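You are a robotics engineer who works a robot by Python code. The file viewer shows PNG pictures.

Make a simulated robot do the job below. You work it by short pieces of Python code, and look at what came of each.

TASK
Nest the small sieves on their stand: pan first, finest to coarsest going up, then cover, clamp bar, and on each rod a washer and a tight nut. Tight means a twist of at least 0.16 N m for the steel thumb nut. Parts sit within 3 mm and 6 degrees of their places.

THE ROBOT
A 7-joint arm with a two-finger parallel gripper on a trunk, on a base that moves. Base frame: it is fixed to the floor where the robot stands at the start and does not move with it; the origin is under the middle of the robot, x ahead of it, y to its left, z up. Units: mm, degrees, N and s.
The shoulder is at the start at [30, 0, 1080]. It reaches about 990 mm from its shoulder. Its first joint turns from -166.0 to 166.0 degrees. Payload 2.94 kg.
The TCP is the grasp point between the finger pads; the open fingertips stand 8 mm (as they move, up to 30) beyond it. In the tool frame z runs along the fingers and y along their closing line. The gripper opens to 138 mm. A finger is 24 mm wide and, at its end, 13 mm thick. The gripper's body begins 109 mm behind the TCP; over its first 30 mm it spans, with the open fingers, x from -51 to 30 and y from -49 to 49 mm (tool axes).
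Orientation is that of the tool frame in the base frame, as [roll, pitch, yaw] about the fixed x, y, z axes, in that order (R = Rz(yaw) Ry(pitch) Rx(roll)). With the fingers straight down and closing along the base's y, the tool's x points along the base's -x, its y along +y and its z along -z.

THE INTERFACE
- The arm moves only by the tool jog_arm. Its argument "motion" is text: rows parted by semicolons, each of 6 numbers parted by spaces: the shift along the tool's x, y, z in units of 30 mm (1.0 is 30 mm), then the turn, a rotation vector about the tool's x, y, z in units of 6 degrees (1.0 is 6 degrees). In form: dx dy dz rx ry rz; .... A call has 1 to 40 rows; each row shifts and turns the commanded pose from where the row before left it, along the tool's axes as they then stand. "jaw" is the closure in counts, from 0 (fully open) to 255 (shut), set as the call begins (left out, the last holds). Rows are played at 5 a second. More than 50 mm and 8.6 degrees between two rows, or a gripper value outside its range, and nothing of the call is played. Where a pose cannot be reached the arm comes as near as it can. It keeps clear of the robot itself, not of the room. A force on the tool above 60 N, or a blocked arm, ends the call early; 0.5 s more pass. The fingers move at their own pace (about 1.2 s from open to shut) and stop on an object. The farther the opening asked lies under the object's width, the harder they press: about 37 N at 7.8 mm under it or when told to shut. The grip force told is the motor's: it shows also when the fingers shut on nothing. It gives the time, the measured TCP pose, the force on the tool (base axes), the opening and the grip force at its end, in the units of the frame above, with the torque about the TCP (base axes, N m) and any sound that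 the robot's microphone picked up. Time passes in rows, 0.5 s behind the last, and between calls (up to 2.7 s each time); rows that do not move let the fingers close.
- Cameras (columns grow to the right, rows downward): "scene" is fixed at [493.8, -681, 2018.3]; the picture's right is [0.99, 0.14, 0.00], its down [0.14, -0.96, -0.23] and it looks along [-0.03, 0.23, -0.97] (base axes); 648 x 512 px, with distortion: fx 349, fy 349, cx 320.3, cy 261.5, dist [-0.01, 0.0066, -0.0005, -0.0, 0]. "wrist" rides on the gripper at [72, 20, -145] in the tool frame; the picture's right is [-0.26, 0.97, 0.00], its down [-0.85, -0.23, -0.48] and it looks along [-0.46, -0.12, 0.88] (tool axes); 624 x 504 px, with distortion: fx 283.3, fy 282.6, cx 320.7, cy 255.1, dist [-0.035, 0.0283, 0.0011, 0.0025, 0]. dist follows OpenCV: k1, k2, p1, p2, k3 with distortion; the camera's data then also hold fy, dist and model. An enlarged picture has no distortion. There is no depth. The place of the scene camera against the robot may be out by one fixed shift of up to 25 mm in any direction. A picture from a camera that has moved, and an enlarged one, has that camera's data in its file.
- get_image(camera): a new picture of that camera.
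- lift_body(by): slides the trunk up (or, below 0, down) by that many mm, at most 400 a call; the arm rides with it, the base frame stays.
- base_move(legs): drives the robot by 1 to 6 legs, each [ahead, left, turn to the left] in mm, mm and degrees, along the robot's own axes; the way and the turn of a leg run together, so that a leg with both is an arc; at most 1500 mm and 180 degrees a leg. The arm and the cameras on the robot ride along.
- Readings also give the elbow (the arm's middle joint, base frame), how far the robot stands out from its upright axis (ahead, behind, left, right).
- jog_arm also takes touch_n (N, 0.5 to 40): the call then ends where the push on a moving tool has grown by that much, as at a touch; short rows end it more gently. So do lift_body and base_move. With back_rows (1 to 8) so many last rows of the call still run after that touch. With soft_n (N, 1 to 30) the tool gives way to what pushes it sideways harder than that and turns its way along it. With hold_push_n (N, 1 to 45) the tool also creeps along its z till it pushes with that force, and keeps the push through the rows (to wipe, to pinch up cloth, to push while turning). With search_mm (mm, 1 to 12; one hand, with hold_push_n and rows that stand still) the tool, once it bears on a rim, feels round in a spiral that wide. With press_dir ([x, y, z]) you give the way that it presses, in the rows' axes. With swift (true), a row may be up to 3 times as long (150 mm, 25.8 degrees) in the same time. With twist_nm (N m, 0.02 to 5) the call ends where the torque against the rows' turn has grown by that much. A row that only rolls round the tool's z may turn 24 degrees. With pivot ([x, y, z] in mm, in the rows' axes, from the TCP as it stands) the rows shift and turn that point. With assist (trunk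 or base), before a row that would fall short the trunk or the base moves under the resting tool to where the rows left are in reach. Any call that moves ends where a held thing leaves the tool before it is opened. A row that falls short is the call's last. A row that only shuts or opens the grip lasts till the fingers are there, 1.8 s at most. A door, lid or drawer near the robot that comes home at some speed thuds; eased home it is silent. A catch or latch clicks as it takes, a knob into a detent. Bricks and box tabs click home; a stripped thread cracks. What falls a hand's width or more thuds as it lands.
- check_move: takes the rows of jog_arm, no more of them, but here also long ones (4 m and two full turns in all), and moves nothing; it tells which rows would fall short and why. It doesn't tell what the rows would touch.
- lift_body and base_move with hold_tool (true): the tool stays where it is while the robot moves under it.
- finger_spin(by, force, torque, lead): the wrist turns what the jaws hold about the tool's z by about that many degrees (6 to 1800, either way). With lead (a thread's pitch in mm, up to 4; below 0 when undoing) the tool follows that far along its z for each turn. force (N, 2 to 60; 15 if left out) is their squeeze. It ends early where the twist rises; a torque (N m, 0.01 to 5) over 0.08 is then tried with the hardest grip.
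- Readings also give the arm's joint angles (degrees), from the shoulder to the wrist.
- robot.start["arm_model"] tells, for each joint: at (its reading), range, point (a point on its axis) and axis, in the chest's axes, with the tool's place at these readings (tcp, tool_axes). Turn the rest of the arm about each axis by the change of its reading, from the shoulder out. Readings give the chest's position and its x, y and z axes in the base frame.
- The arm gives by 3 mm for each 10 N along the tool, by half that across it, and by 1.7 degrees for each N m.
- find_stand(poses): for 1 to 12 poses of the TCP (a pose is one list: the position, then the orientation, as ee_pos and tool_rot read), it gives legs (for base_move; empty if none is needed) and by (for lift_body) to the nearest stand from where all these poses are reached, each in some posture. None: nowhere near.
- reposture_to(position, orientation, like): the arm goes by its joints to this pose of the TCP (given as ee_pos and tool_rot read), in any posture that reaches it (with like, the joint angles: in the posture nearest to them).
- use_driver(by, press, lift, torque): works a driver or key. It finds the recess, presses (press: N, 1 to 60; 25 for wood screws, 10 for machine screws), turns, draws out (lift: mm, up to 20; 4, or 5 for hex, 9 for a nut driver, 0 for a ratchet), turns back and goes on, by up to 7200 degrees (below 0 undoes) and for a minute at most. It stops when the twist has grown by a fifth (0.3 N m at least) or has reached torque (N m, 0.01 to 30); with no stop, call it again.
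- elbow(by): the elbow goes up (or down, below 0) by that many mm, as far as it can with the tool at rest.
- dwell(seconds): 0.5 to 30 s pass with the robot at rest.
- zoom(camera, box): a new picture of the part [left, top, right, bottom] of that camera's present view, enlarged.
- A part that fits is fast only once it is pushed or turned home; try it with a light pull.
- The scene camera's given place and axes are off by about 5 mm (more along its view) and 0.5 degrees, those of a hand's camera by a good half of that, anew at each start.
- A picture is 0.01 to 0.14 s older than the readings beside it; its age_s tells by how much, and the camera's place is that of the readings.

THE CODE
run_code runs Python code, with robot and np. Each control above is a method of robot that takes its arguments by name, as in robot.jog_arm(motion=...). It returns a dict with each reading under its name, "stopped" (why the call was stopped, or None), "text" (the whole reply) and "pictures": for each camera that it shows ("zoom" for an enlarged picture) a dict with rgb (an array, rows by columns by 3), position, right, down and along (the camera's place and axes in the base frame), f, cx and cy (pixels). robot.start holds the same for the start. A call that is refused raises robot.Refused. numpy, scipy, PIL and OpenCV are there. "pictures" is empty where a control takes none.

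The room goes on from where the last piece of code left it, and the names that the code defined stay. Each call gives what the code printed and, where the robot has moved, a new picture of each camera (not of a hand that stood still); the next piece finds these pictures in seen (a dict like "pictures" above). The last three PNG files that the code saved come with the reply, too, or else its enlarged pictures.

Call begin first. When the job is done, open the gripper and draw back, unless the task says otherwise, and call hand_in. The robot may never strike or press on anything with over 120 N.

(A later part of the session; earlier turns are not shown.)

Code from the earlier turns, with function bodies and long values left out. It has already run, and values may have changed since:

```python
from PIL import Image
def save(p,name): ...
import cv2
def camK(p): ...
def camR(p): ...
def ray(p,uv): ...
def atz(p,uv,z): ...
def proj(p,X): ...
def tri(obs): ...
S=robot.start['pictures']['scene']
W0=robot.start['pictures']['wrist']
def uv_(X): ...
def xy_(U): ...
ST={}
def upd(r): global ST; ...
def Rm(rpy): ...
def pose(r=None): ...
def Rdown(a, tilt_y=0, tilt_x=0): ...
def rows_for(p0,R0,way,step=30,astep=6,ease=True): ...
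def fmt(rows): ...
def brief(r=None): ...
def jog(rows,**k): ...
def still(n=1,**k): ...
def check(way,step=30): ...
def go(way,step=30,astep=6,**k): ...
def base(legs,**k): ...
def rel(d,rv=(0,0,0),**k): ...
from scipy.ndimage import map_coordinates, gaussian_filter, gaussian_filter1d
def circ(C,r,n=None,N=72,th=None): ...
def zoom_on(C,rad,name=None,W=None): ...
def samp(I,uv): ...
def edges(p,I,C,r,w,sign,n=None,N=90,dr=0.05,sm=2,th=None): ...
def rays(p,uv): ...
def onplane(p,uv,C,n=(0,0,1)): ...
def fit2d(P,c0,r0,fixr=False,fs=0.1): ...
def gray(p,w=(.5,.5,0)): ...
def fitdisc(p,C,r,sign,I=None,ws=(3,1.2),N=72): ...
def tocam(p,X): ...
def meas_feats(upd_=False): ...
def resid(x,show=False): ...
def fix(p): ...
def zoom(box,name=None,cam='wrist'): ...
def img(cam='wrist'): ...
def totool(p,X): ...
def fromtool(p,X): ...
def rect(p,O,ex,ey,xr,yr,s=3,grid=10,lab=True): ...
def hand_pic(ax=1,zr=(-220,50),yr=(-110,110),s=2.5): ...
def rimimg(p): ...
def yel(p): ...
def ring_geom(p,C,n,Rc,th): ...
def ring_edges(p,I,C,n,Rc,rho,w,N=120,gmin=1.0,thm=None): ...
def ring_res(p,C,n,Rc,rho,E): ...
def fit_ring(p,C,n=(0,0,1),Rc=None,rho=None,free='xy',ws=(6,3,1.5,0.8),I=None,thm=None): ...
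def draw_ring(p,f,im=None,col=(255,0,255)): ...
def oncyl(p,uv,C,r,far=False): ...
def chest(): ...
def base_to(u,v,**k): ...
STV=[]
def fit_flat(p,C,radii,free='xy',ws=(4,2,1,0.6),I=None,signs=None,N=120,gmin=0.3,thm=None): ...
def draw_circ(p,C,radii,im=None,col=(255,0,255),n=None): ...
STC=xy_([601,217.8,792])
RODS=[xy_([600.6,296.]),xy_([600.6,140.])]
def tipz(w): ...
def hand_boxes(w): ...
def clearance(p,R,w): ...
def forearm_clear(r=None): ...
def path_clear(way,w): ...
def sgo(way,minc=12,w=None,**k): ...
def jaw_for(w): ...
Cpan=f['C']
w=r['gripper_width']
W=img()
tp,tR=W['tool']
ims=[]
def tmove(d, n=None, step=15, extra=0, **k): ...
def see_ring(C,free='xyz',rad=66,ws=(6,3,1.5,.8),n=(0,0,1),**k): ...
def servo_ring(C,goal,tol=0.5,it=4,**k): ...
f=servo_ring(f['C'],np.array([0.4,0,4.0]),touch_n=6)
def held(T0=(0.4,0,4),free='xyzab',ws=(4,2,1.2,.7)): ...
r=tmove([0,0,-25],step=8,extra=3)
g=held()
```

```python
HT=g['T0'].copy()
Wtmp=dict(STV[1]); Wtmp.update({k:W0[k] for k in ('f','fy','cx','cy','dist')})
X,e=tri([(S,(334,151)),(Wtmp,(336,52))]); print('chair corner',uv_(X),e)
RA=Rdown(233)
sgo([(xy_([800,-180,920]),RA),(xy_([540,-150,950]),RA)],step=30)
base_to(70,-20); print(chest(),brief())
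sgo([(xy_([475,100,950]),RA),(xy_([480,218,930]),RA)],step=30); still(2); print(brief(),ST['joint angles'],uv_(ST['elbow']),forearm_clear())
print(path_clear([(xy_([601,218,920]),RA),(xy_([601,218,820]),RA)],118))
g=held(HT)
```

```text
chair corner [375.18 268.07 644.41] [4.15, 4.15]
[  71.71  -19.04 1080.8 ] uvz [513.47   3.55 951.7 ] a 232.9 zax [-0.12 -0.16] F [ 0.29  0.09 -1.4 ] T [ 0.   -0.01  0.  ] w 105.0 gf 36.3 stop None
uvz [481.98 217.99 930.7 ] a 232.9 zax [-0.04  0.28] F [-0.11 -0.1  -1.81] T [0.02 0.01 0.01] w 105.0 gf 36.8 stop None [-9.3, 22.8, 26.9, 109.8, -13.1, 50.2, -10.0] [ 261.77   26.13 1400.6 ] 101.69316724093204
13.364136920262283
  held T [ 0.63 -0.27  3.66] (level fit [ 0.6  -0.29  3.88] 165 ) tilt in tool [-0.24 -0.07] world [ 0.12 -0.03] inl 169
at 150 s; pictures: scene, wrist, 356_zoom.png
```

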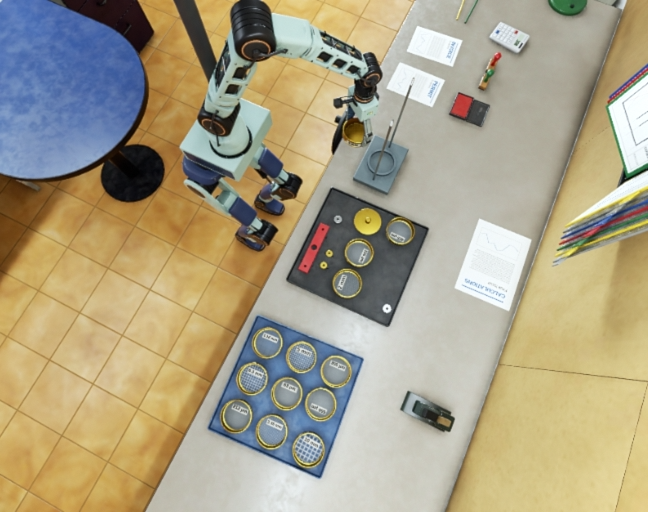

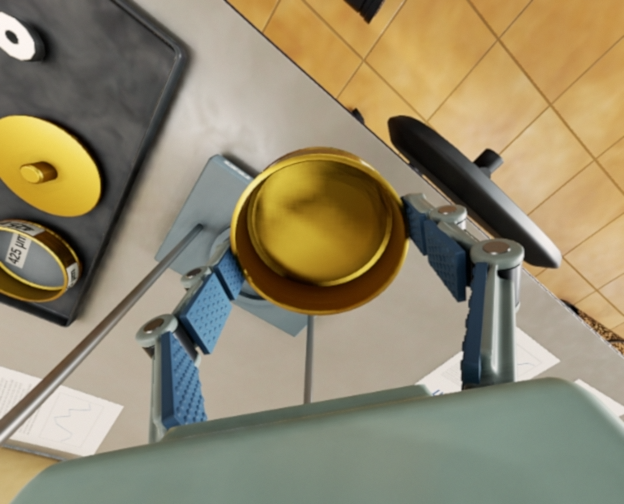

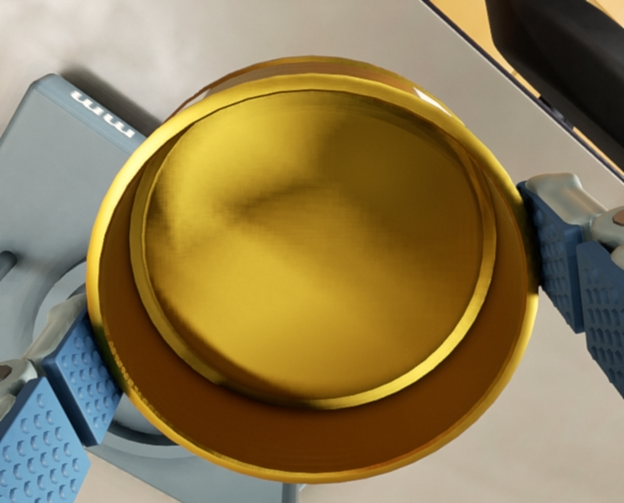

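```python
r=sgo([(xy_([601,218,920]),RA)],step=10,touch_n=5); still(2); print(brief(),ST['joint angles'],uv_(ST['elbow']),forearm_clear())
p=zoom_on(STC,75,'z1.png')
Image.fromarray(draw_circ(p,STC,[48.3,56.2])).save('z2.png')
```

```text
uvz [599.91 217.33 920.2 ] a 232.9 zax [ 0.18 -0.26] F [ 0.16 -0.15 -1.86] T [0.03 0.01 0.01] w 105.0 gf 35.8 stop None [-9.5, 37.8, 23.2, 86.7, -16.8, 58.9, -15.7] [ 342.69   36.04 1342.5 ] 35.34904765857716
at 155 s; pictures: scene, wrist, z1.png, z2.png
```

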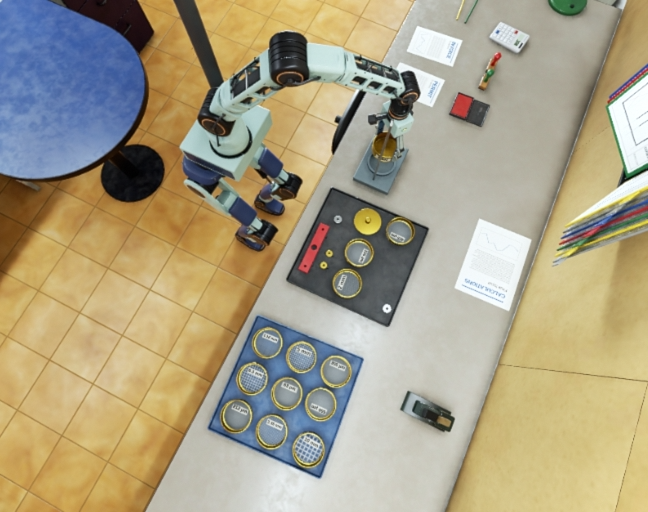

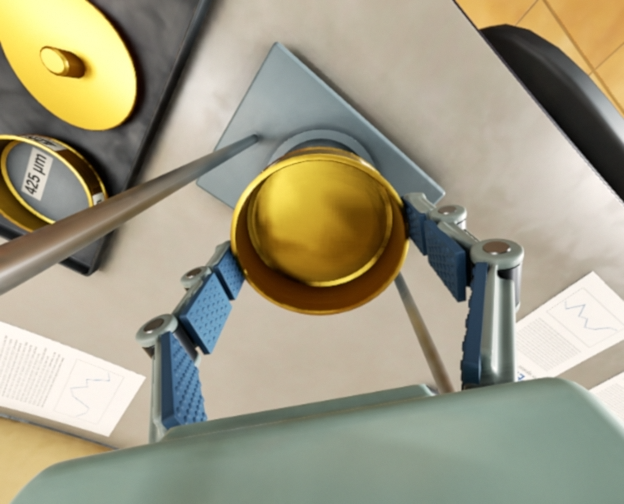

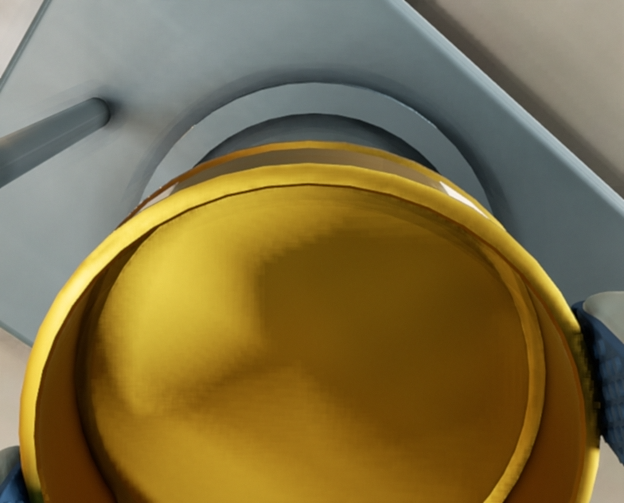

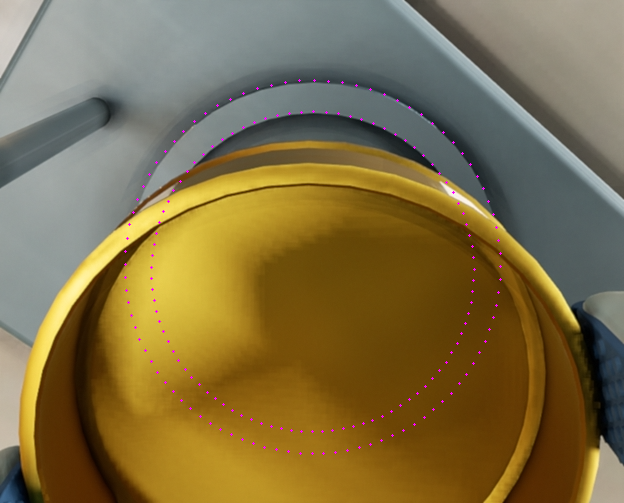

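```python
RODR=3.9
def rod_bearing(W,xy,z0,z1,w=4,rr=None,show=None):
    rr=rr or RODR
    o=W['position']; d=np.r_[xy-o[:2],0]; d/=np.linalg.norm(d); m=np.array([-d[1],d[0],0])
    uv=proj(W,[np.r_[xy,z]+m*s_ for z in (z0,z1) for s_ in (-w-rr-2,w+rr+2)])
    lo=np.maximum(uv.min(0),0); hi=np.minimum(uv.max(0),[623,503]); p=zoom([*lo,*hi])
    ss=np.arange(-w-rr,w+rr+1e-6,0.05); zs=np.linspace(z0,z1,40)
    xy2=xy+(p['position']-o)[:2]; dz=(p['position']-o)[2]
    P=np.r_[xy2,dz]+ss[None,:,None]*m+zs[:,None,None]*np.array([0,0,1.])
    uv=proj(p,P.reshape(-1,3)).reshape(len(zs),len(ss),2); a=np.asarray(p['rgb'],float)
    V=np.stack([samp(a[...,c],uv) for c in range(3)],-1)
    G=np.linalg.norm(gaussian_filter1d(gaussian_filter1d(V,1.0,axis=0),3,axis=1,order=1),axis=2)
    g=np.sqrt(G).mean(0); best=(-1,)
    for k in range(int(round(2*rr/0.05))-7,int(round(2*rr/0.05))+8):
        sc=g[:-k]*g[k:]; i=sc.argmax()
        if sc[i]>best[0]: best=(sc[i],(ss[i]+ss[i+k])/2,k*0.05/2)
    if show is not None:
        im=np.repeat(V,4,0).astype(np.uint8).copy()
        for s_ in (best[1]-best[2],best[1]+best[2]): i=int(round((s_-ss[0])/0.05)); im[::8,i]=(255,0,255)
        show.append(im)
    pt=xy+m[:2]*best[1]; d=pt-o[:2]; d/=np.linalg.norm(d)
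    return pt,np.array([-d[1],d[0]]),best[2],best[0]
HALF=(RODS[0]-RODS[1])/2
def rod_center(zc=None,C0=None,show=None,W=None,tz=(5,40),w=5):
    W=W or img(); tp,tR=W['tool']; C0=STC[:2] if C0 is None else C0[:2]
    z1=tp[2]-tz[0]; z0=max(tp[2]-tz[1],795); A=[];b=[];info=[]
    z1=max(z1,z0+20)
    for sg in (1,-1):
        pt,m,r_,sc=rod_bearing(W,C0+sg*HALF,z0,z1,w=w,show=show); A.append(m); b.append(m@(pt-sg*HALF)); info+=[r_,sc]
    C=np.linalg.solve(A,b); return C,W,np.array(info)
sh=[]
for tz in [(5,40),(-30,5)]:
    C,W,info=rod_center(show=sh,tz=tz); print('rods',uv_(C),info,totool(W,np.r_[C,W['tool'][0][2]-25]))
Image.fromarray(np.vstack([np.hstack(sh[:2]),np.hstack(sh[2:])])).save('z1.png')
def arc(p,C,half):
    a0=np.arctan2(*(p['position']-C)[1::-1]); return lambda th: np.abs((th-a0+np.pi)%(2*np.pi)-np.pi)<np.radians(half)
p=zoom_on(STC,70); print(circ([0,0,0],1,th=np.array([0,1.57])))
for z in (790,792,794):
    f=fit_flat(p,[*STC[:2],z],[48.2,56.15],thm=arc(p,STC,48),N=360,ws=(2.5,1.2,.6)); print(z,uv_(f['C']),f['inl'],f['med'],totool(p,f['C']))
```

```text
rods [601.12 218.39] [ 3.85  8.44  3.98 14.26] [-1.75 -0.11 25.  ]
rods [601.1  218.34] [ 3.85  8.15  3.98 17.14] [-1.7  -0.12 25.  ]
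[[1. 0. 0.]
 [0. 1. 0.]]
790 [601.14 218.45 790.  ] 190 0.09786857802161109 [ -2.11   0.62 130.74]
792 [601.02 218.32 792.  ] 186 0.10036227397467457 [ -1.93   0.62 128.74]
794 [600.91 218.17 794.  ] 141 0.08853207799523943 [ -1.74   0.61 126.74]
at 155 s; pictures: z1.png
```

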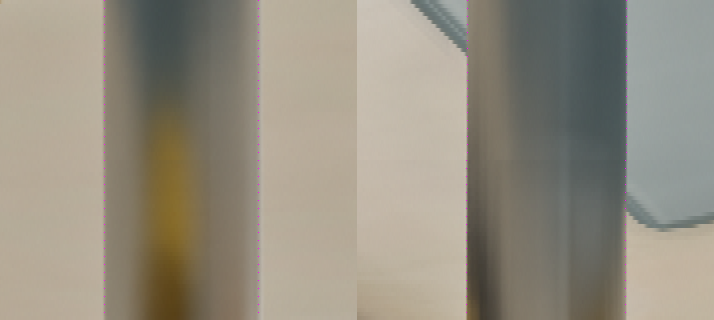

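```python
def wmove(d,**k):
    return tmove(pose()[1].T@np.array(d,float),**k)
def align(HT,zt,depth=30,off=np.zeros(2),tol=0.35,it=6,first_touch=5):
    # bring the held part's axis (at tool z depth) over the rods' midpoint, TCP to height zt
    for i in range(it):
        C,W,info=rod_center(); P=fromtool(W,[HT[0],HT[1],depth]); e=np.r_[C+off-P[:2],zt-W['tool'][0][2]]
        print('  align err',uv_(e),'rods',uv_(C),info)
        assert abs(info[0]-3.9)<.3 and abs(info[2]-3.95)<.3 and np.linalg.norm(e[:2])<7,'rod fit doubtful'
        if abs(e[2])<2.5: e[2]=0
        if np.linalg.norm(e[:2])<tol and e[2]==0: break
        if i==it-1: break
        if e[2]==0: r=wmove(e*0.8,extra=1)
        else: r=wmove(e,step=6,extra=1,touch_n=first_touch)
        assert not r['stopped'],r['stopped']
    return e
HT=np.array([0.6,-0.25,3.8])
align(HT,843); print(brief(),uv_(ST['elbow']),forearm_clear())
```

```text
align err [  1.28   1.99 -77.75] rods [601.12 218.39] [ 3.85  7.62  3.98 14.89]
  align err [-0.54 -1.58  0.92] rods [602.31 218.56] [ 3.8   7.75  3.93 13.16]
  align err [0.97 0.22 1.71] rods [601.97 216.94] [ 3.85  9.59  3.93 12.71]
  align err [0.25 1.2  0.53] rods [602.51 217.65] [ 3.83  8.98  3.9  12.55]
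  align err [-0.4  -0.3   1.22] rods [602.04 217.08] [ 3.85  9.01  3.9  13.18]
  align err [-0.54 -0.53  1.  ] rods [602.08 217.05] [ 3.85  8.64  3.9  13.37]
uvz [601.96 218.49 843.  ] a 232.9 zax [ 0.18 -0.26] F [ 0.28 -0.23 -2.  ] T [0.04 0.01 0.01] w 105.0 gf 36.2 stop None [ 367.46   49.3  1313.9 ] 18.116486435293353
at 161 s; pictures: scene, wrist, 390_zoom.png, 393_zoom.png, 394_zoom.png
```

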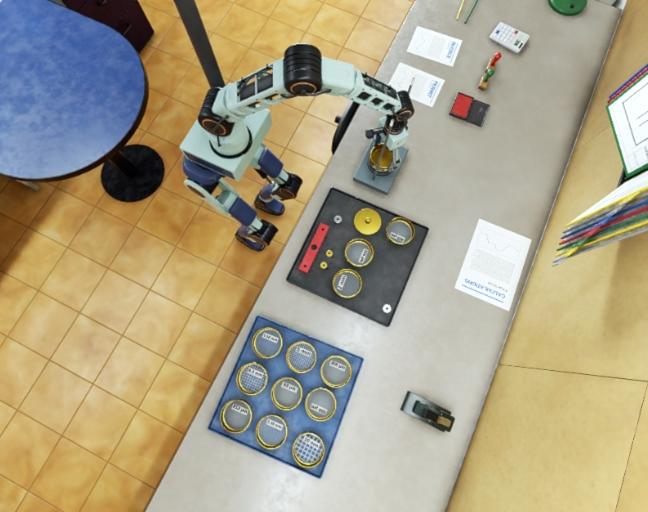

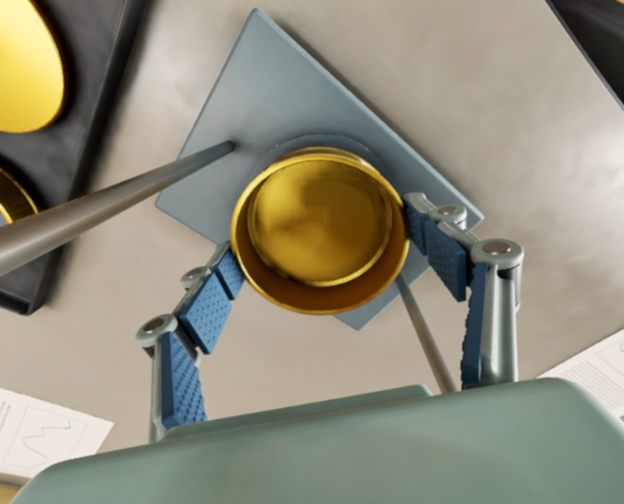

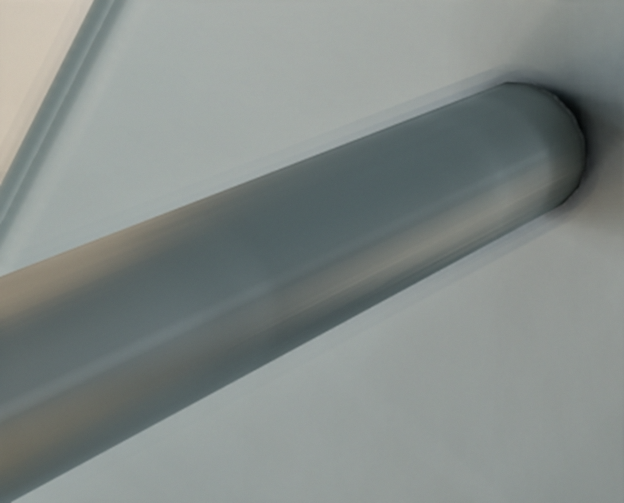

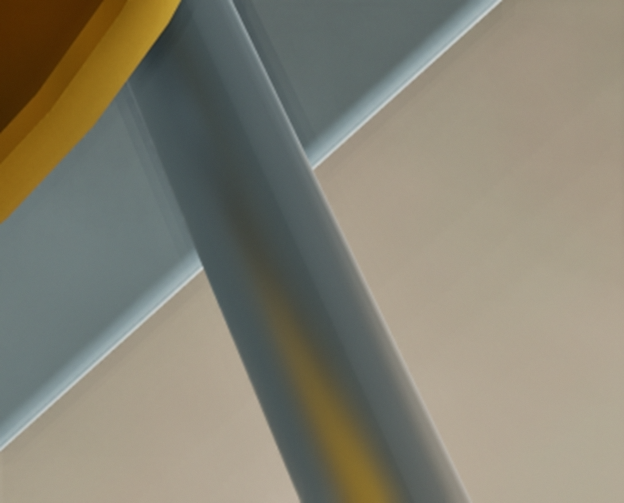

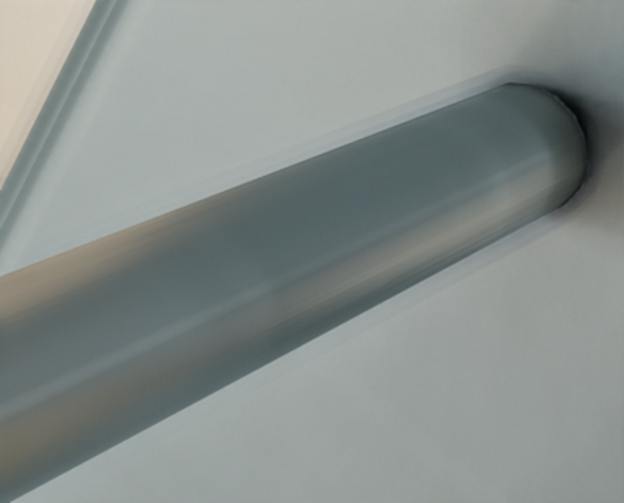

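```python
def err_now(HT,depth=30,off=np.zeros(2)):
    C,W,info=rod_center(); P=fromtool(W,[HT[0],HT[1],depth]); return np.r_[C+off-P[:2],W['tool'][0][2]]
for i in range(8):
    r=wmove([0,0,-3],n=3,touch_n=4); print(brief(),'err',uv_(err_now(HT)))
    if r['stopped']: break
r=still(3); print(r['text']); g=held(HT)
```

```text
uvz [600.62 219.44 838.  ] a 232.9 zax [ 0.12 -0.34] F [-0.76 -0.24 -2.3 ] T [-0.04  0.01  0.03] w 105.0 gf 36.3 stop None err [  0.56  -0.11 839.45]
uvz [600.38 218.84 835.  ] a 232.9 zax [ 0.12 -0.34] F [ 0.35 -0.1  -1.8 ] T [-0.01 -0.03 -0.01] w 105.0 gf 36.4 stop None err [ -0.09  -0.25 835.04]
uvz [602.17 219.82 833.3 ] a 232.9 zax [ 0.32 -0.24] F [-2.14 -1.19  0.6 ] T [ 0.02 -0.08 -0.02] w 105.0 gf 35.9 stop None err [  0.11  -0.16 833.68]
uvz [601.05 219.05 830.  ] a 232.9 zax [-0.14 -0.52] F [-2.99 -0.83 -0.7 ] T [-0.02  0.12 -0.02] w 105.0 gf 36.3 stop None err [  0.14   0.1  829.47]
uvz [601.39 219.99 827.5 ] a 232.9 zax [-0.06 -0.58] F [-3.05 -2.31  1.  ] T [-0.08  0.07 -0.07] w 105.0 gf 35.8 stop None err [  0.31  -0.12 827.13]
uvz [601.51 219.92 827.4 ] a 232.8 zax [-0.08 -0.44] F [ 0.52 -0.99  0.5 ] T [0.03 0.15 0.  ] w 105.0 gf 36.3 stop stopped in row 3: the force on the tool changed by as much as was asked; the commanded pose now lies on the row's line, as far along as the tool got err [  0.16  -0.16 825.96]
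t: 168.0
ee_pos: [639.5, 31.3, 827.5]
tool_rot: [-179.8, -0.3, -144.5]
ft_force: [0.0, -2.2, 0.5]
mean force: [-0.29, -1.17, -0.12]
torque: [-0.01, 0.03, -0.02]
gripper_width: 105.0
grip_force: 35.6
joint angles: [-11.7, 46.1, 20.2, 88.9, -19.8, 48.7, -13.4]
elbow: [371.3, -61.6, 1307.5]
joints allow a turn about the tool's z of: [240.0, -180.0]
trunk travel left (down, up): [-301.0, 153.0]
robot x, y, heading: [61.7, -37.9, -17.1]
stands out: [595.0, 283.0, 291.0, 283.0]
chest position: [62.7, -39.2, 1080.8]
chest axes: [[0.9552, -0.296, -0.0001], [0.296, 0.9552, 0.0002], [0.0, -0.0002, 1.0]]
  held T [ 0.7  -0.24  3.51] (level fit [ 0.65 -0.19  3.73] 174 ) tilt in tool [-0.28 -0.48] world [0.45 0.2 ] inl 193
at 168 s; pictures: scene, wrist, 418_zoom.png, 419_zoom.png, 422_zoom.png
```

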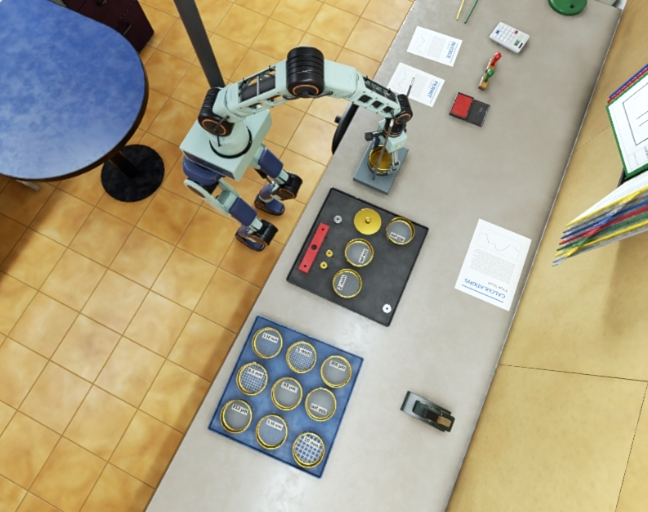

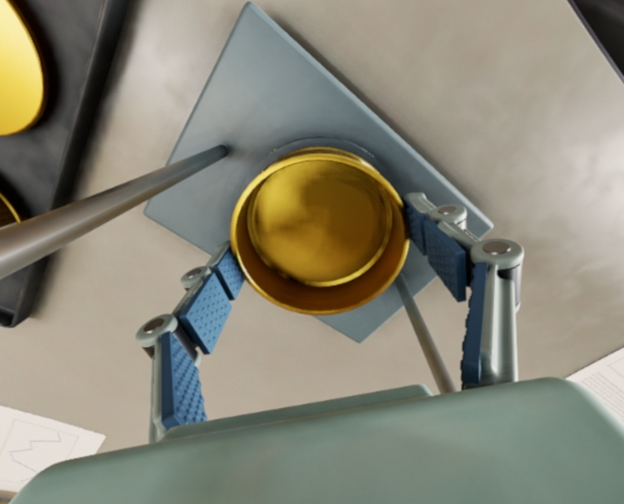

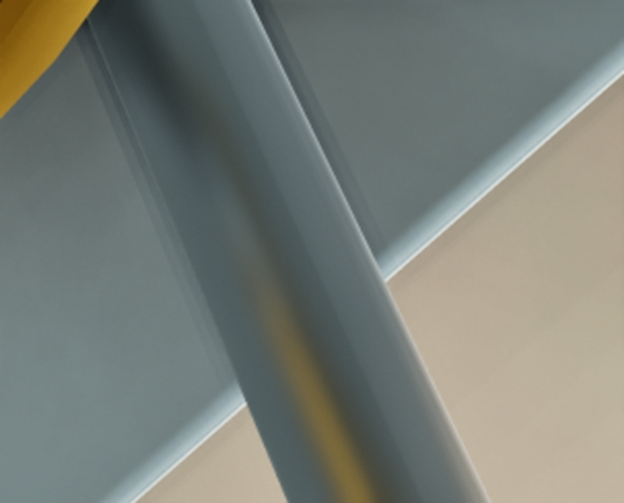

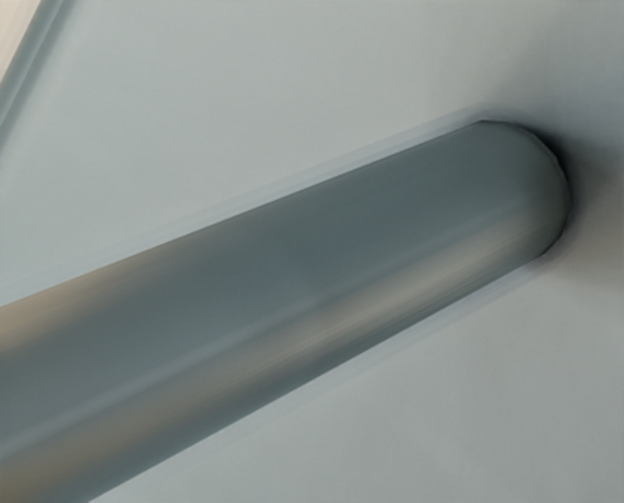

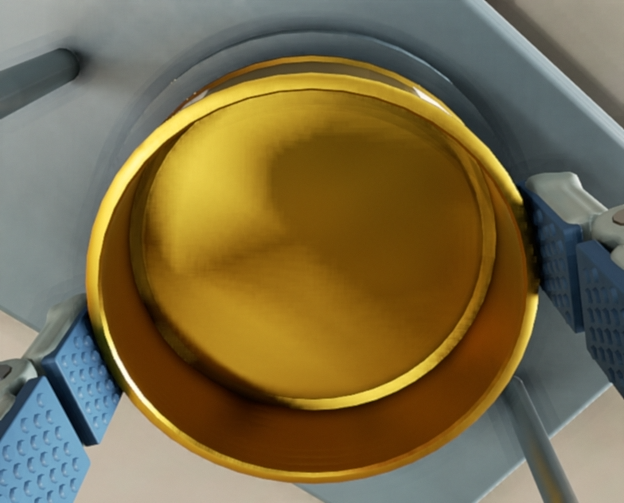

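```python
r=wmove([0,0,-4],n=5,touch_n=7); print(brief())
r=still(2); print(brief())
r=still(4,jaw=jaw_for(118)); print(brief())
r=wmove([0,0,45],step=8,extra=2,touch_n=6); print(brief(),forearm_clear())
def top_check(zguess,name=None):
    C,W,info=rod_center(tz=(5,40))
    f=see_ring(np.r_[C,zguess]); g=fit_ring(f['p'],f['C'],free='xyzab',ws=(1.5,.8,.6))
    C=C+(f['p']['position']-W['position'])[:2]
    print('  TOP z %.1f off-centre %s tilt %s inl %d/%d'%(f['C'][2],uv_(f['C'][:2]-C),np.degrees(uv_(g['n'])[:2]),f['inl'],g['inl']))
    if name: Image.fromarray(draw_ring(f['p'],f)).save(name)
    return f['C'][2],f['C'][:2]-C
ZT,OFF=top_check(822.5,'z1.png')
```

```text
uvz [601.26 220.06 827.4 ] a 232.9 zax [-0.1 -0.3] F [-0.11 -0.66  0.1 ] T [0.01 0.09 0.  ] w 105.0 gf 36.0 stop stopped in row 5: the force on the tool changed by as much as was asked; the commanded pose now lies on the row's line, as far along as the tool got
uvz [601.26 220.06 827.4 ] a 232.9 zax [-0.1 -0.3] F [ 0.46 -0.89  0.17] T [0.07 0.09 0.01] w 105.0 gf 35.8 stop None
uvz [601.29 219.96 827.4 ] a 233.3 zax [ 0.1 -0.2] F [ 0.03 -0.07  0.05] T [0.03 0.05 0.  ] w 117.6 gf 0.2 stop None
uvz [600.2  220.77 871.3 ] a 233.3 zax [ 0.1 -0.2] F [0.32 0.55 0.39] T [ 0.02 -0.    0.01] w 117.6 gf 0.2 stop None 21.55558292532011
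  TOP z 823.1 off-centre [-0.51  0.43] tilt [0.7  0.27] inl 190/198
at 174 s; pictures: scene, wrist, z1.png
```

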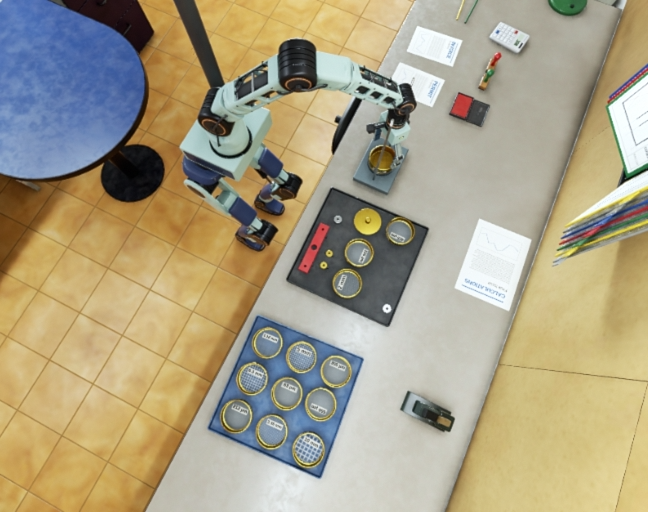

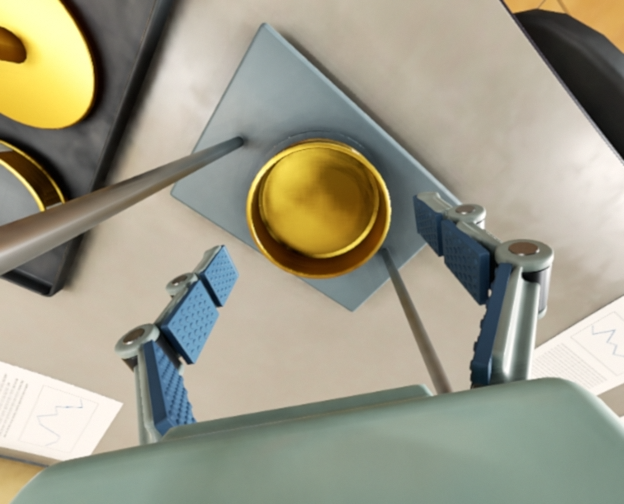

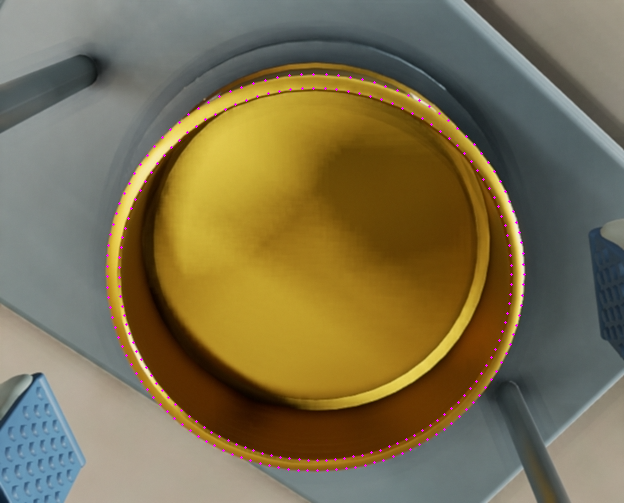

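```python
LOG=[('pan',ZT,OFF)]
def leave_stand():
    z=pose()[0][2]
    sgo([(xy_([485,218,z+5]),RA)],step=15,minc=10)
    c=chest(); sgo([(xy_([475,90,max(z,930)]),RA),(xy_([c[0]+440,c[1],950]),RA)],step=35)
leave_stand()
base_to(70,-690); print(chest(),brief())
sgo([(xy_([650,-690,1000]),Rdown(180))],step=35,astep=8); still(2); print(brief(),ST['joint angles'])
G={'1.18mm':(313.35,-700.98),'5mm':(436.44,-729.81),'300um':(558.76,-760.13),'6.3mm':(283.43,-823.54),'63um':(406.78,-853.47),'600um':(522.66,-870.85),'212um':(254.08,-948.1),'3.35mm':(377.17,-976.85),'10mm':(503.5,-1012.32),'425um':(727.24,-232.21),'150um':(586.66,-336.91),'2mm':(557.51,-456.18)}
G={k:np.r_[np.array(v)+xy_([11,-4.5]),786.5] for k,v in G.items()}
W=img(); tiles=[]
for k in list(G)[:9]:
    p=zoom_on(G[k],72,W=W); best=None
    for du in (-6,0,6):
        for dv in (-6,0,6):
            f=fit_ring(p,G[k]+[du,dv,0],free='xy',ws=(3,1.5,.8))
            if best is None or f['inl']>best['inl']: best=f
    f=fit_ring(p,best['C'],free='xyz',ws=(1.5,.8)); print(k,uv_(G[k]),uv_(f['C']),f['inl'])
    if f['inl']>100: G[k]=f['C']
    im=draw_ring(p,f); cv2.putText(im,k,(10,40),0,1.2,(255,255,255),2); tiles.append(cv2.resize(im,(416,336),interpolation=cv2.INTER_AREA))
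Image.fromarray(np.vstack([np.hstack(tiles[i:i+3]) for i in (0,3,6)])).save('z1.png')
```

```text
[  69.16 -664.6  1080.2 ] uvz [ 511.8  -661.95  949.1 ] a 233.2 zax [-0.22  0.04] F [ 0.4  -0.61  0.2 ] T [0.01 0.   0.03] w 117.6 gf 0.1 stop None
uvz [ 651.29 -687.42  998.8 ] a 180.4 zax [-0.2 -0. ] F [0.23 0.13 0.1 ] T [-0.01 -0.04  0.01] w 117.6 gf 0.1 stop None [8.1, 31.3, 7.6, 81.0, -4.4, 68.2, 0.2]
1.18mm [ 518.63 -580.59  786.5 ] [ 518.31 -584.58  789.46] 131
5mm [ 644.72 -571.51  786.5 ] [ 645.3  -575.95  788.58] 190
300um [ 770.53 -564.08  786.5 ] [ 772.81 -567.23  787.65] 105
6.3mm [ 526.51 -706.5   786.5 ] [ 526.81 -711.41  788.55] 204
63um [ 653.18 -698.39  786.5 ] [ 653.8  -702.95  788.3 ] 197
600um [ 768.98 -680.53  786.5 ] [ 771.55 -684.41  787.06] 204
212um [ 535.53 -834.15  786.5 ] [ 535.07 -839.06  787.05] 178
3.35mm [ 661.6 -825.   786.5] [ 662.64 -830.49  786.98] 174
10mm [ 792.76 -821.3   786.5 ] [ 796.73 -827.5   785.72] 175
at 187 s; pictures: scene, wrist, z1.png
```

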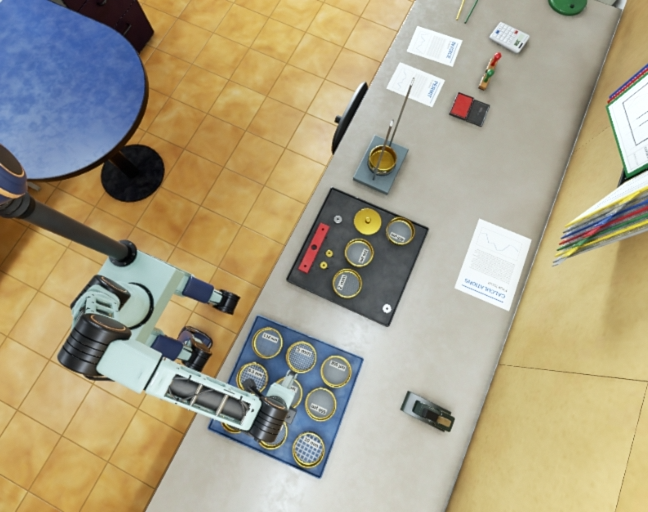

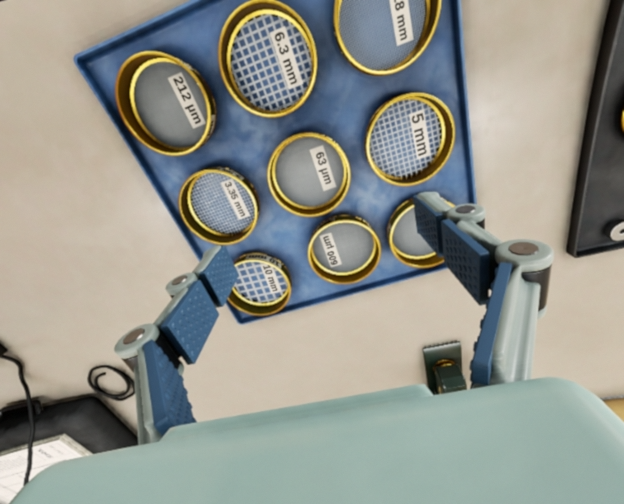

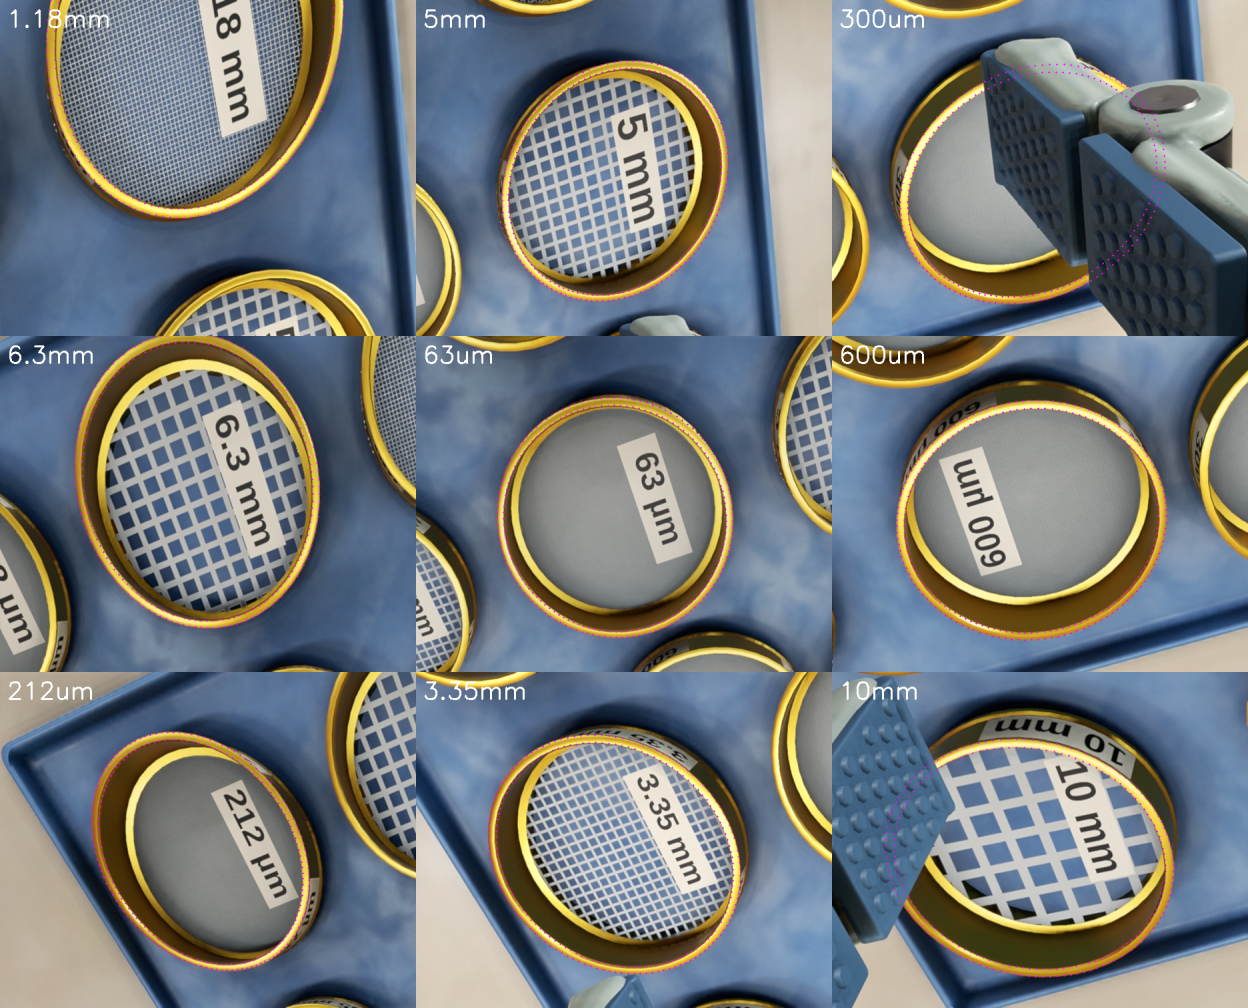

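```python
ORDER=['63um','150um','212um','300um','425um','600um','1.18mm','2mm','3.35mm','5mm','6.3mm','10mm']
LEFT=set(ORDER); COVER=xy_([640,-28,765])
def finger_gap(k,a,w=118):
    R=Rdown(a); d=1e9
    for o in [G[j] for j in LEFT if j!=k]+[COVER]:
        t=np.abs((o-G[k])@R)[:2]; e=np.array([max(t[0]-12.5,0),max(t[1]-(w/2+15),w/2-t[1],0)]); d=min(d,np.linalg.norm(e)-53)
    return d
def pick(k):
    U=uv_(G[k]); a=max(range(210,251,5),key=lambda a:min(finger_gap(k,a),25)-0.1*abs(a-233)); Rp=Rdown(a)
    print(k,'yaw',a,'finger gap %.1f'%finger_gap(k,a)); assert finger_gap(k,a)>7
    c=chest()
    if np.hypot(U[0]-c[0]-30,U[1]-c[1])>660:
        ub=95 if U[0]>740 else 70; dv=np.sqrt(max(630**2-(U[0]-ub-30)**2,0))
        vb=np.clip(c[1],U[1]-dv,U[1]+dv)
        base_to(70,vb)
        if ub>70 or abs(chest()[1]-vb)>30: base_to(ub,vb)
        print('  base',chest())
    sgo([(np.r_[G[k][:2],900],Rp),(np.r_[G[k][:2],850],Rp)],step=35,astep=8,jaw=jaw_for(118)); still(2)
    f=see_ring(G[k],ws=(8,5,3,1.5,.8))
    if f['inl']<130:
        fs=[fit_ring(f['p'],G[k]+[du,dv,0],free='xy',ws=(3,1.5,.8)) for du in (-6,0,6) for dv in (-6,0,6)]; f=max(fs,key=lambda f:f['inl'])
    f=servo_ring(f['C'],np.array([0.4,-0.2,33]),tol=1.5,it=3); assert abs(f['C'][2]-787)<4
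    f=servo_ring(f['C'],np.array([0.4,-0.2,4.0]),tol=0.9,it=4,touch_n=6); assert np.linalg.norm(f['T']-[.4,-.2,4])<2.5
    still(3,jaw=60); r=still(3,jaw=82); print('  ',brief()); assert 102<r['gripper_width']<107 and r['grip_force']>25
    r=tmove([0,0,-50],step=10,extra=2); print('  ',brief()); g=held((0.5,-0.2,4)); assert g['inl']>110
    LEFT.discard(k); return g
g=pick('63um'); Image.fromarray(draw_ring(g['p'],g)).save('z1.png')
```

```text
63um yaw 230 finger gap 24.5
  ring in tool [-1.84 -1.3  65.43] inl 193 uv [ 654.52 -704.12  785.57]
  ring in tool [-0.38  2.1  31.68] inl 197 uv [ 654.34 -704.92  786.16]
  ring in tool [ 1.04 -1.51 33.34] inl 195 uv [ 655.28 -705.18  786.69]
  ring in tool [ 1.05 -1.51 33.36] inl 193 uv [ 655.27 -705.19  786.68]
  ring in tool [1.82 1.93 3.42] inl 189 uv [ 653.97 -703.73  785.7 ]
  ring in tool [-0.07 -0.69  3.42] inl 190 uv [ 653.99 -705.6   785.82]
   uvz [ 654.49 -702.76  789.1 ] a 229.7 zax [ 0.29 -0.12] F [-0.03 -0.03  0.5 ] T [-0.    0.01 -0.02] w 104.8 gf 36.9 stop None
   uvz [ 653.96 -702.4   838.3 ] a 229.6 zax [ 0.29 -0.12] F [-0.38 -0.14 -1.37] T [ 0.01 -0.05 -0.02] w 104.8 gf 36.9 stop None
  held T [-0.08 -0.31  3.97] (level fit [-0.24 -0.15  4.54] 179 ) tilt in tool [-0.37 -0.78] world [ 0.62 -0.1 ] inl 194
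at 198 s; pictures: scene, wrist, z1.png
```

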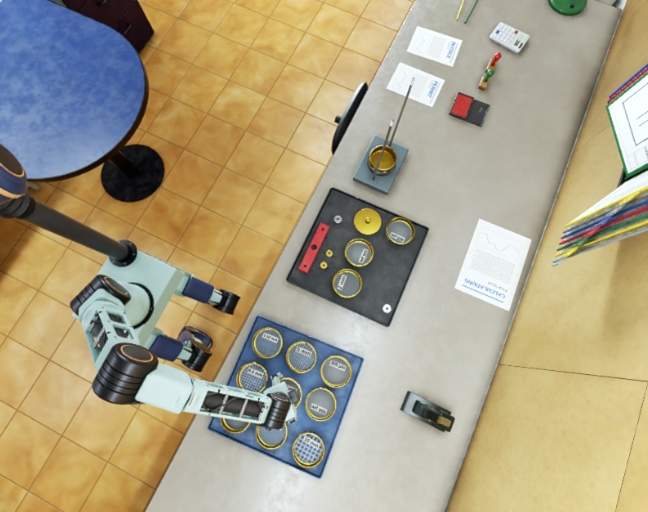

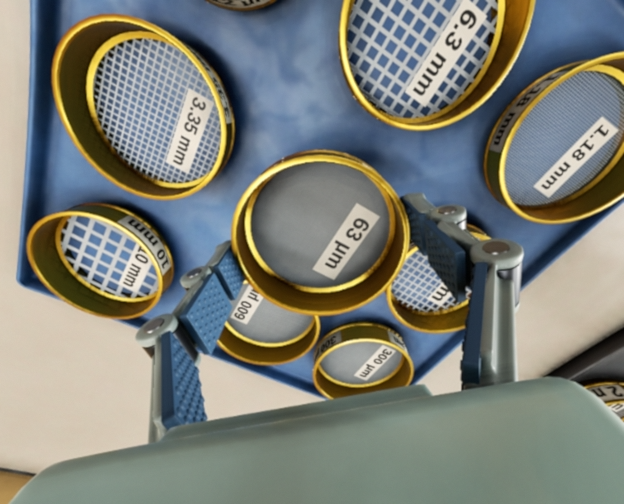

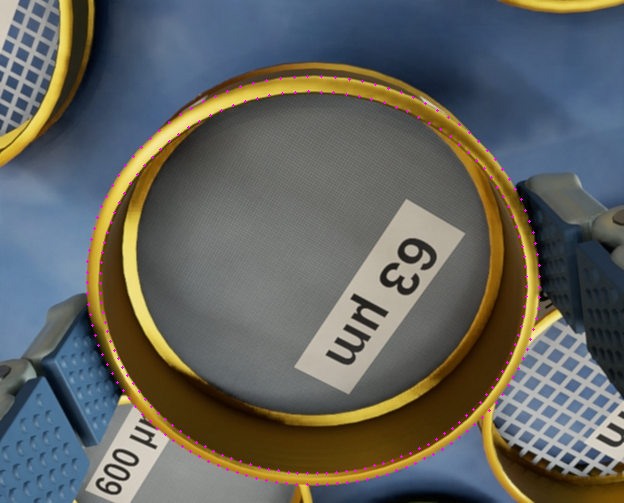

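```python
def to_stand(ze):
    c=chest(); p=uv_(pose()[0])
    sgo([(xy_([p[0],p[1],900]),pose()[1]),(xy_([c[0]+440,c[1],950]),RA)],step=35)
    if c[0]>85 and c[1]<-200: base_to(70,c[1]+40)
    if abs(chest()[1]+20)>300: base_to(70,-50)
    if abs(chest()[1]+20)>25 or chest()[0]>85: base_to(70,-20)
    print('  base',chest())
    sgo([(xy_([475,90,max(ze,930)]),RA),(xy_([482,218,ze]),RA)],step=35); still(1)
    p=uv_(pose()[0]); assert abs(p[1]-218)<5
    r=sgo([(xy_([601,218,ze]),RA)],step=10,touch_n=5); assert not r['stopped']
    still(1); print('  ',brief(),ST['joint angles'],'forearm %.0f'%forearm_clear()); assert forearm_clear()>12
to_stand(ZT+70)
g=held(g['T0']); HT=(g['T']+g['T0'])/2
align(HT,ZT+37+HT[2],off=OFF*0.5,tol=0.5); print(brief(),forearm_clear())
```

```text
base [  68.17  -20.45 1079.9 ]
   uvz [602.26 216.18 894.2 ] a 232.9 zax [ 0.18 -0.26] F [-0.16 -0.29 -1.6 ] T [0.03 0.02 0.02] w 104.8 gf 36.5 stop None [-10.7, 40.5, 21.9, 86.6, -17.3, 56.2, -15.6] forearm 22
  held T [-0.02 -0.28  3.98] (level fit [-0.2  -0.38  4.66] 137 ) tilt in tool [-1.   -0.67] world [0.93 0.68] inl 161
  align err [ -2.39   1.59 -28.4 ] rods [600.36 218.01] [ 3.88  9.57  4.03 11.39]
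  align err [-0.49 -1.62 -1.15] rods [600.68 218.28] [ 3.85 11.67  4.   12.81]
  align err [ 0.31  0.03 -1.11] rods [601.89 218.77] [ 3.83 11.36  3.98 12.39]
uvz [600.51 218.77 864.9 ] a 232.9 zax [ 0.18 -0.26] F [ 0.13  0.25 -0.4 ] T [ 0.02 -0.04  0.02] w 104.8 gf 36.9 stop None 19.700268470929203
at 217 s; pictures: scene, wrist, 498_zoom.png, 501_zoom.png, 502_zoom.png
```

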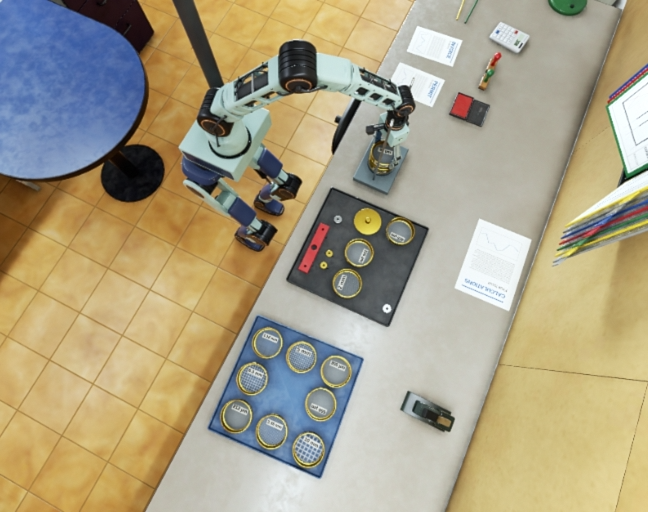

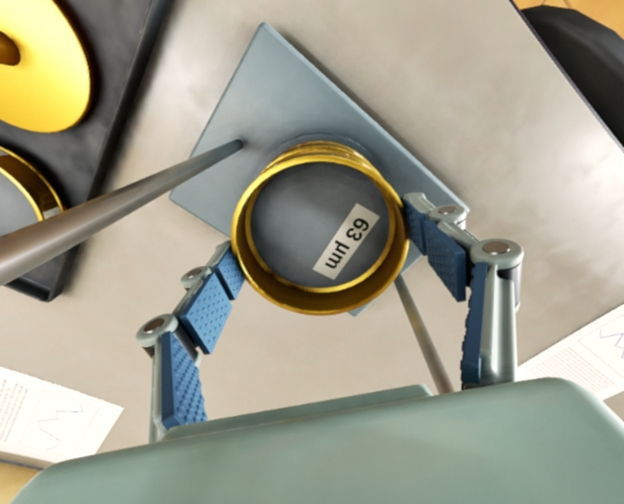

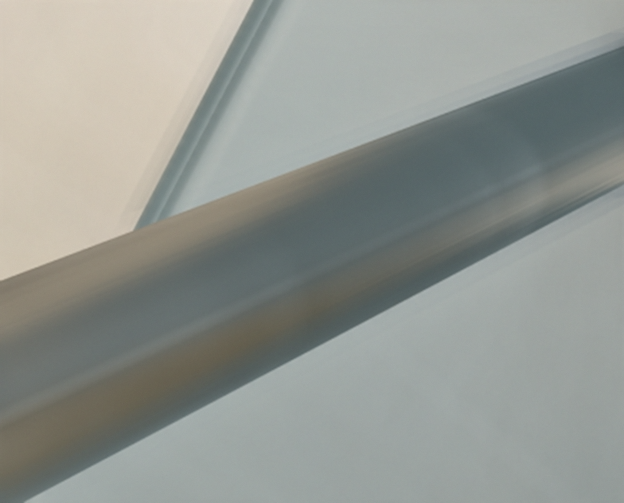

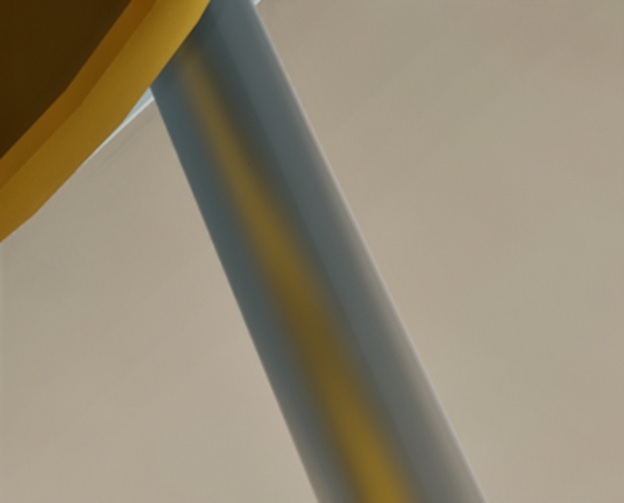

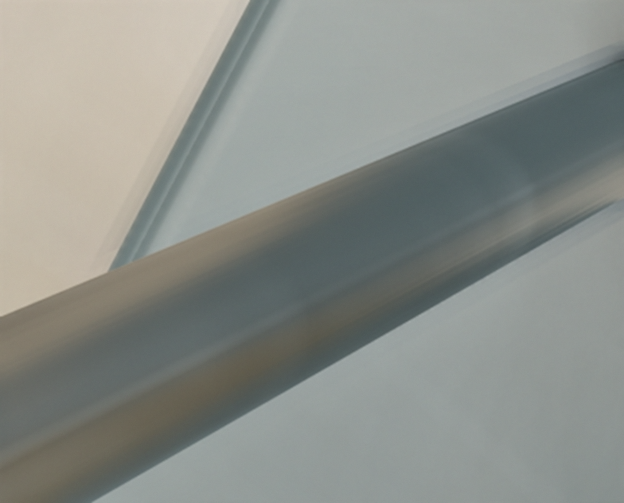

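```python
def lower(HT,off,zseat,nmax=10,step=2.5,depth=30,tn=4):
    e=err_now(HT,depth,off)
    for i in range(nmax):
        c=np.clip(e[:2]*0.5,-.6,.6) if np.linalg.norm(e[:2])>0.3 else np.zeros(2)
        r=wmove([*c,-step],n=3,touch_n=tn); e=err_now(HT,depth,off)
        print('   dz %.1f err %s F %s %s'%(e[2]-zseat,uv_(e[:2]),uv_(r['ft_force']),'TOUCH' if r['stopped'] else ''))
        if r['stopped']: break
    r=wmove([0,0,-5],n=6,touch_n=7); e=err_now(HT,depth,off); z=(e[2]+r['ee_pos'][2])/2
    print('   press dz %.1f err %s F %s %s'%(z-zseat,uv_(e[:2]),uv_(r['ft_force']),'TOUCH' if r['stopped'] else ''))
    return z-zseat,bool(r['stopped'])
print(lower(HT,OFF*0.5,ZT+25+HT[2])); g=held(HT)
```

```text
dz 9.8 err [ 0.24 -0.09] F [ 0.18 -0.26 -1.7 ] 
   dz 8.8 err [-0.13  1.05] F [-0.12  0.38 -0.8 ] 
   dz 6.9 err [-0.34  1.23] F [ 0.18 -0.26 -1.4 ] 
   dz 4.6 err [1.35 0.76] F [-0.49  0.58 -0.5 ] 
   dz 0.6 err [-0.03 -0.79] F [ 0.45  0.56 -1.1 ] 
   dz -0.6 err [-0.09 -0.95] F [-0.75  0.39  2.2 ] 
   dz -0.7 err [-0.39 -0.35] F [-0.56 -0.91 -1.  ] TOUCH
   press dz -0.8 err [0.32 0.33] F [-0.54  1.72 -0.5 ] TOUCH
(np.float64(-0.8449982569500207), True)
  held T [-0.02 -0.33  4.05] (level fit [-0.14 -0.28  4.51] 161 ) tilt in tool [-0.57 -0.77] world [0.8  0.19] inl 181
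at 226 s; pictures: scene, wrist, 537_zoom.png, 538_zoom.png, 540_zoom.png
```

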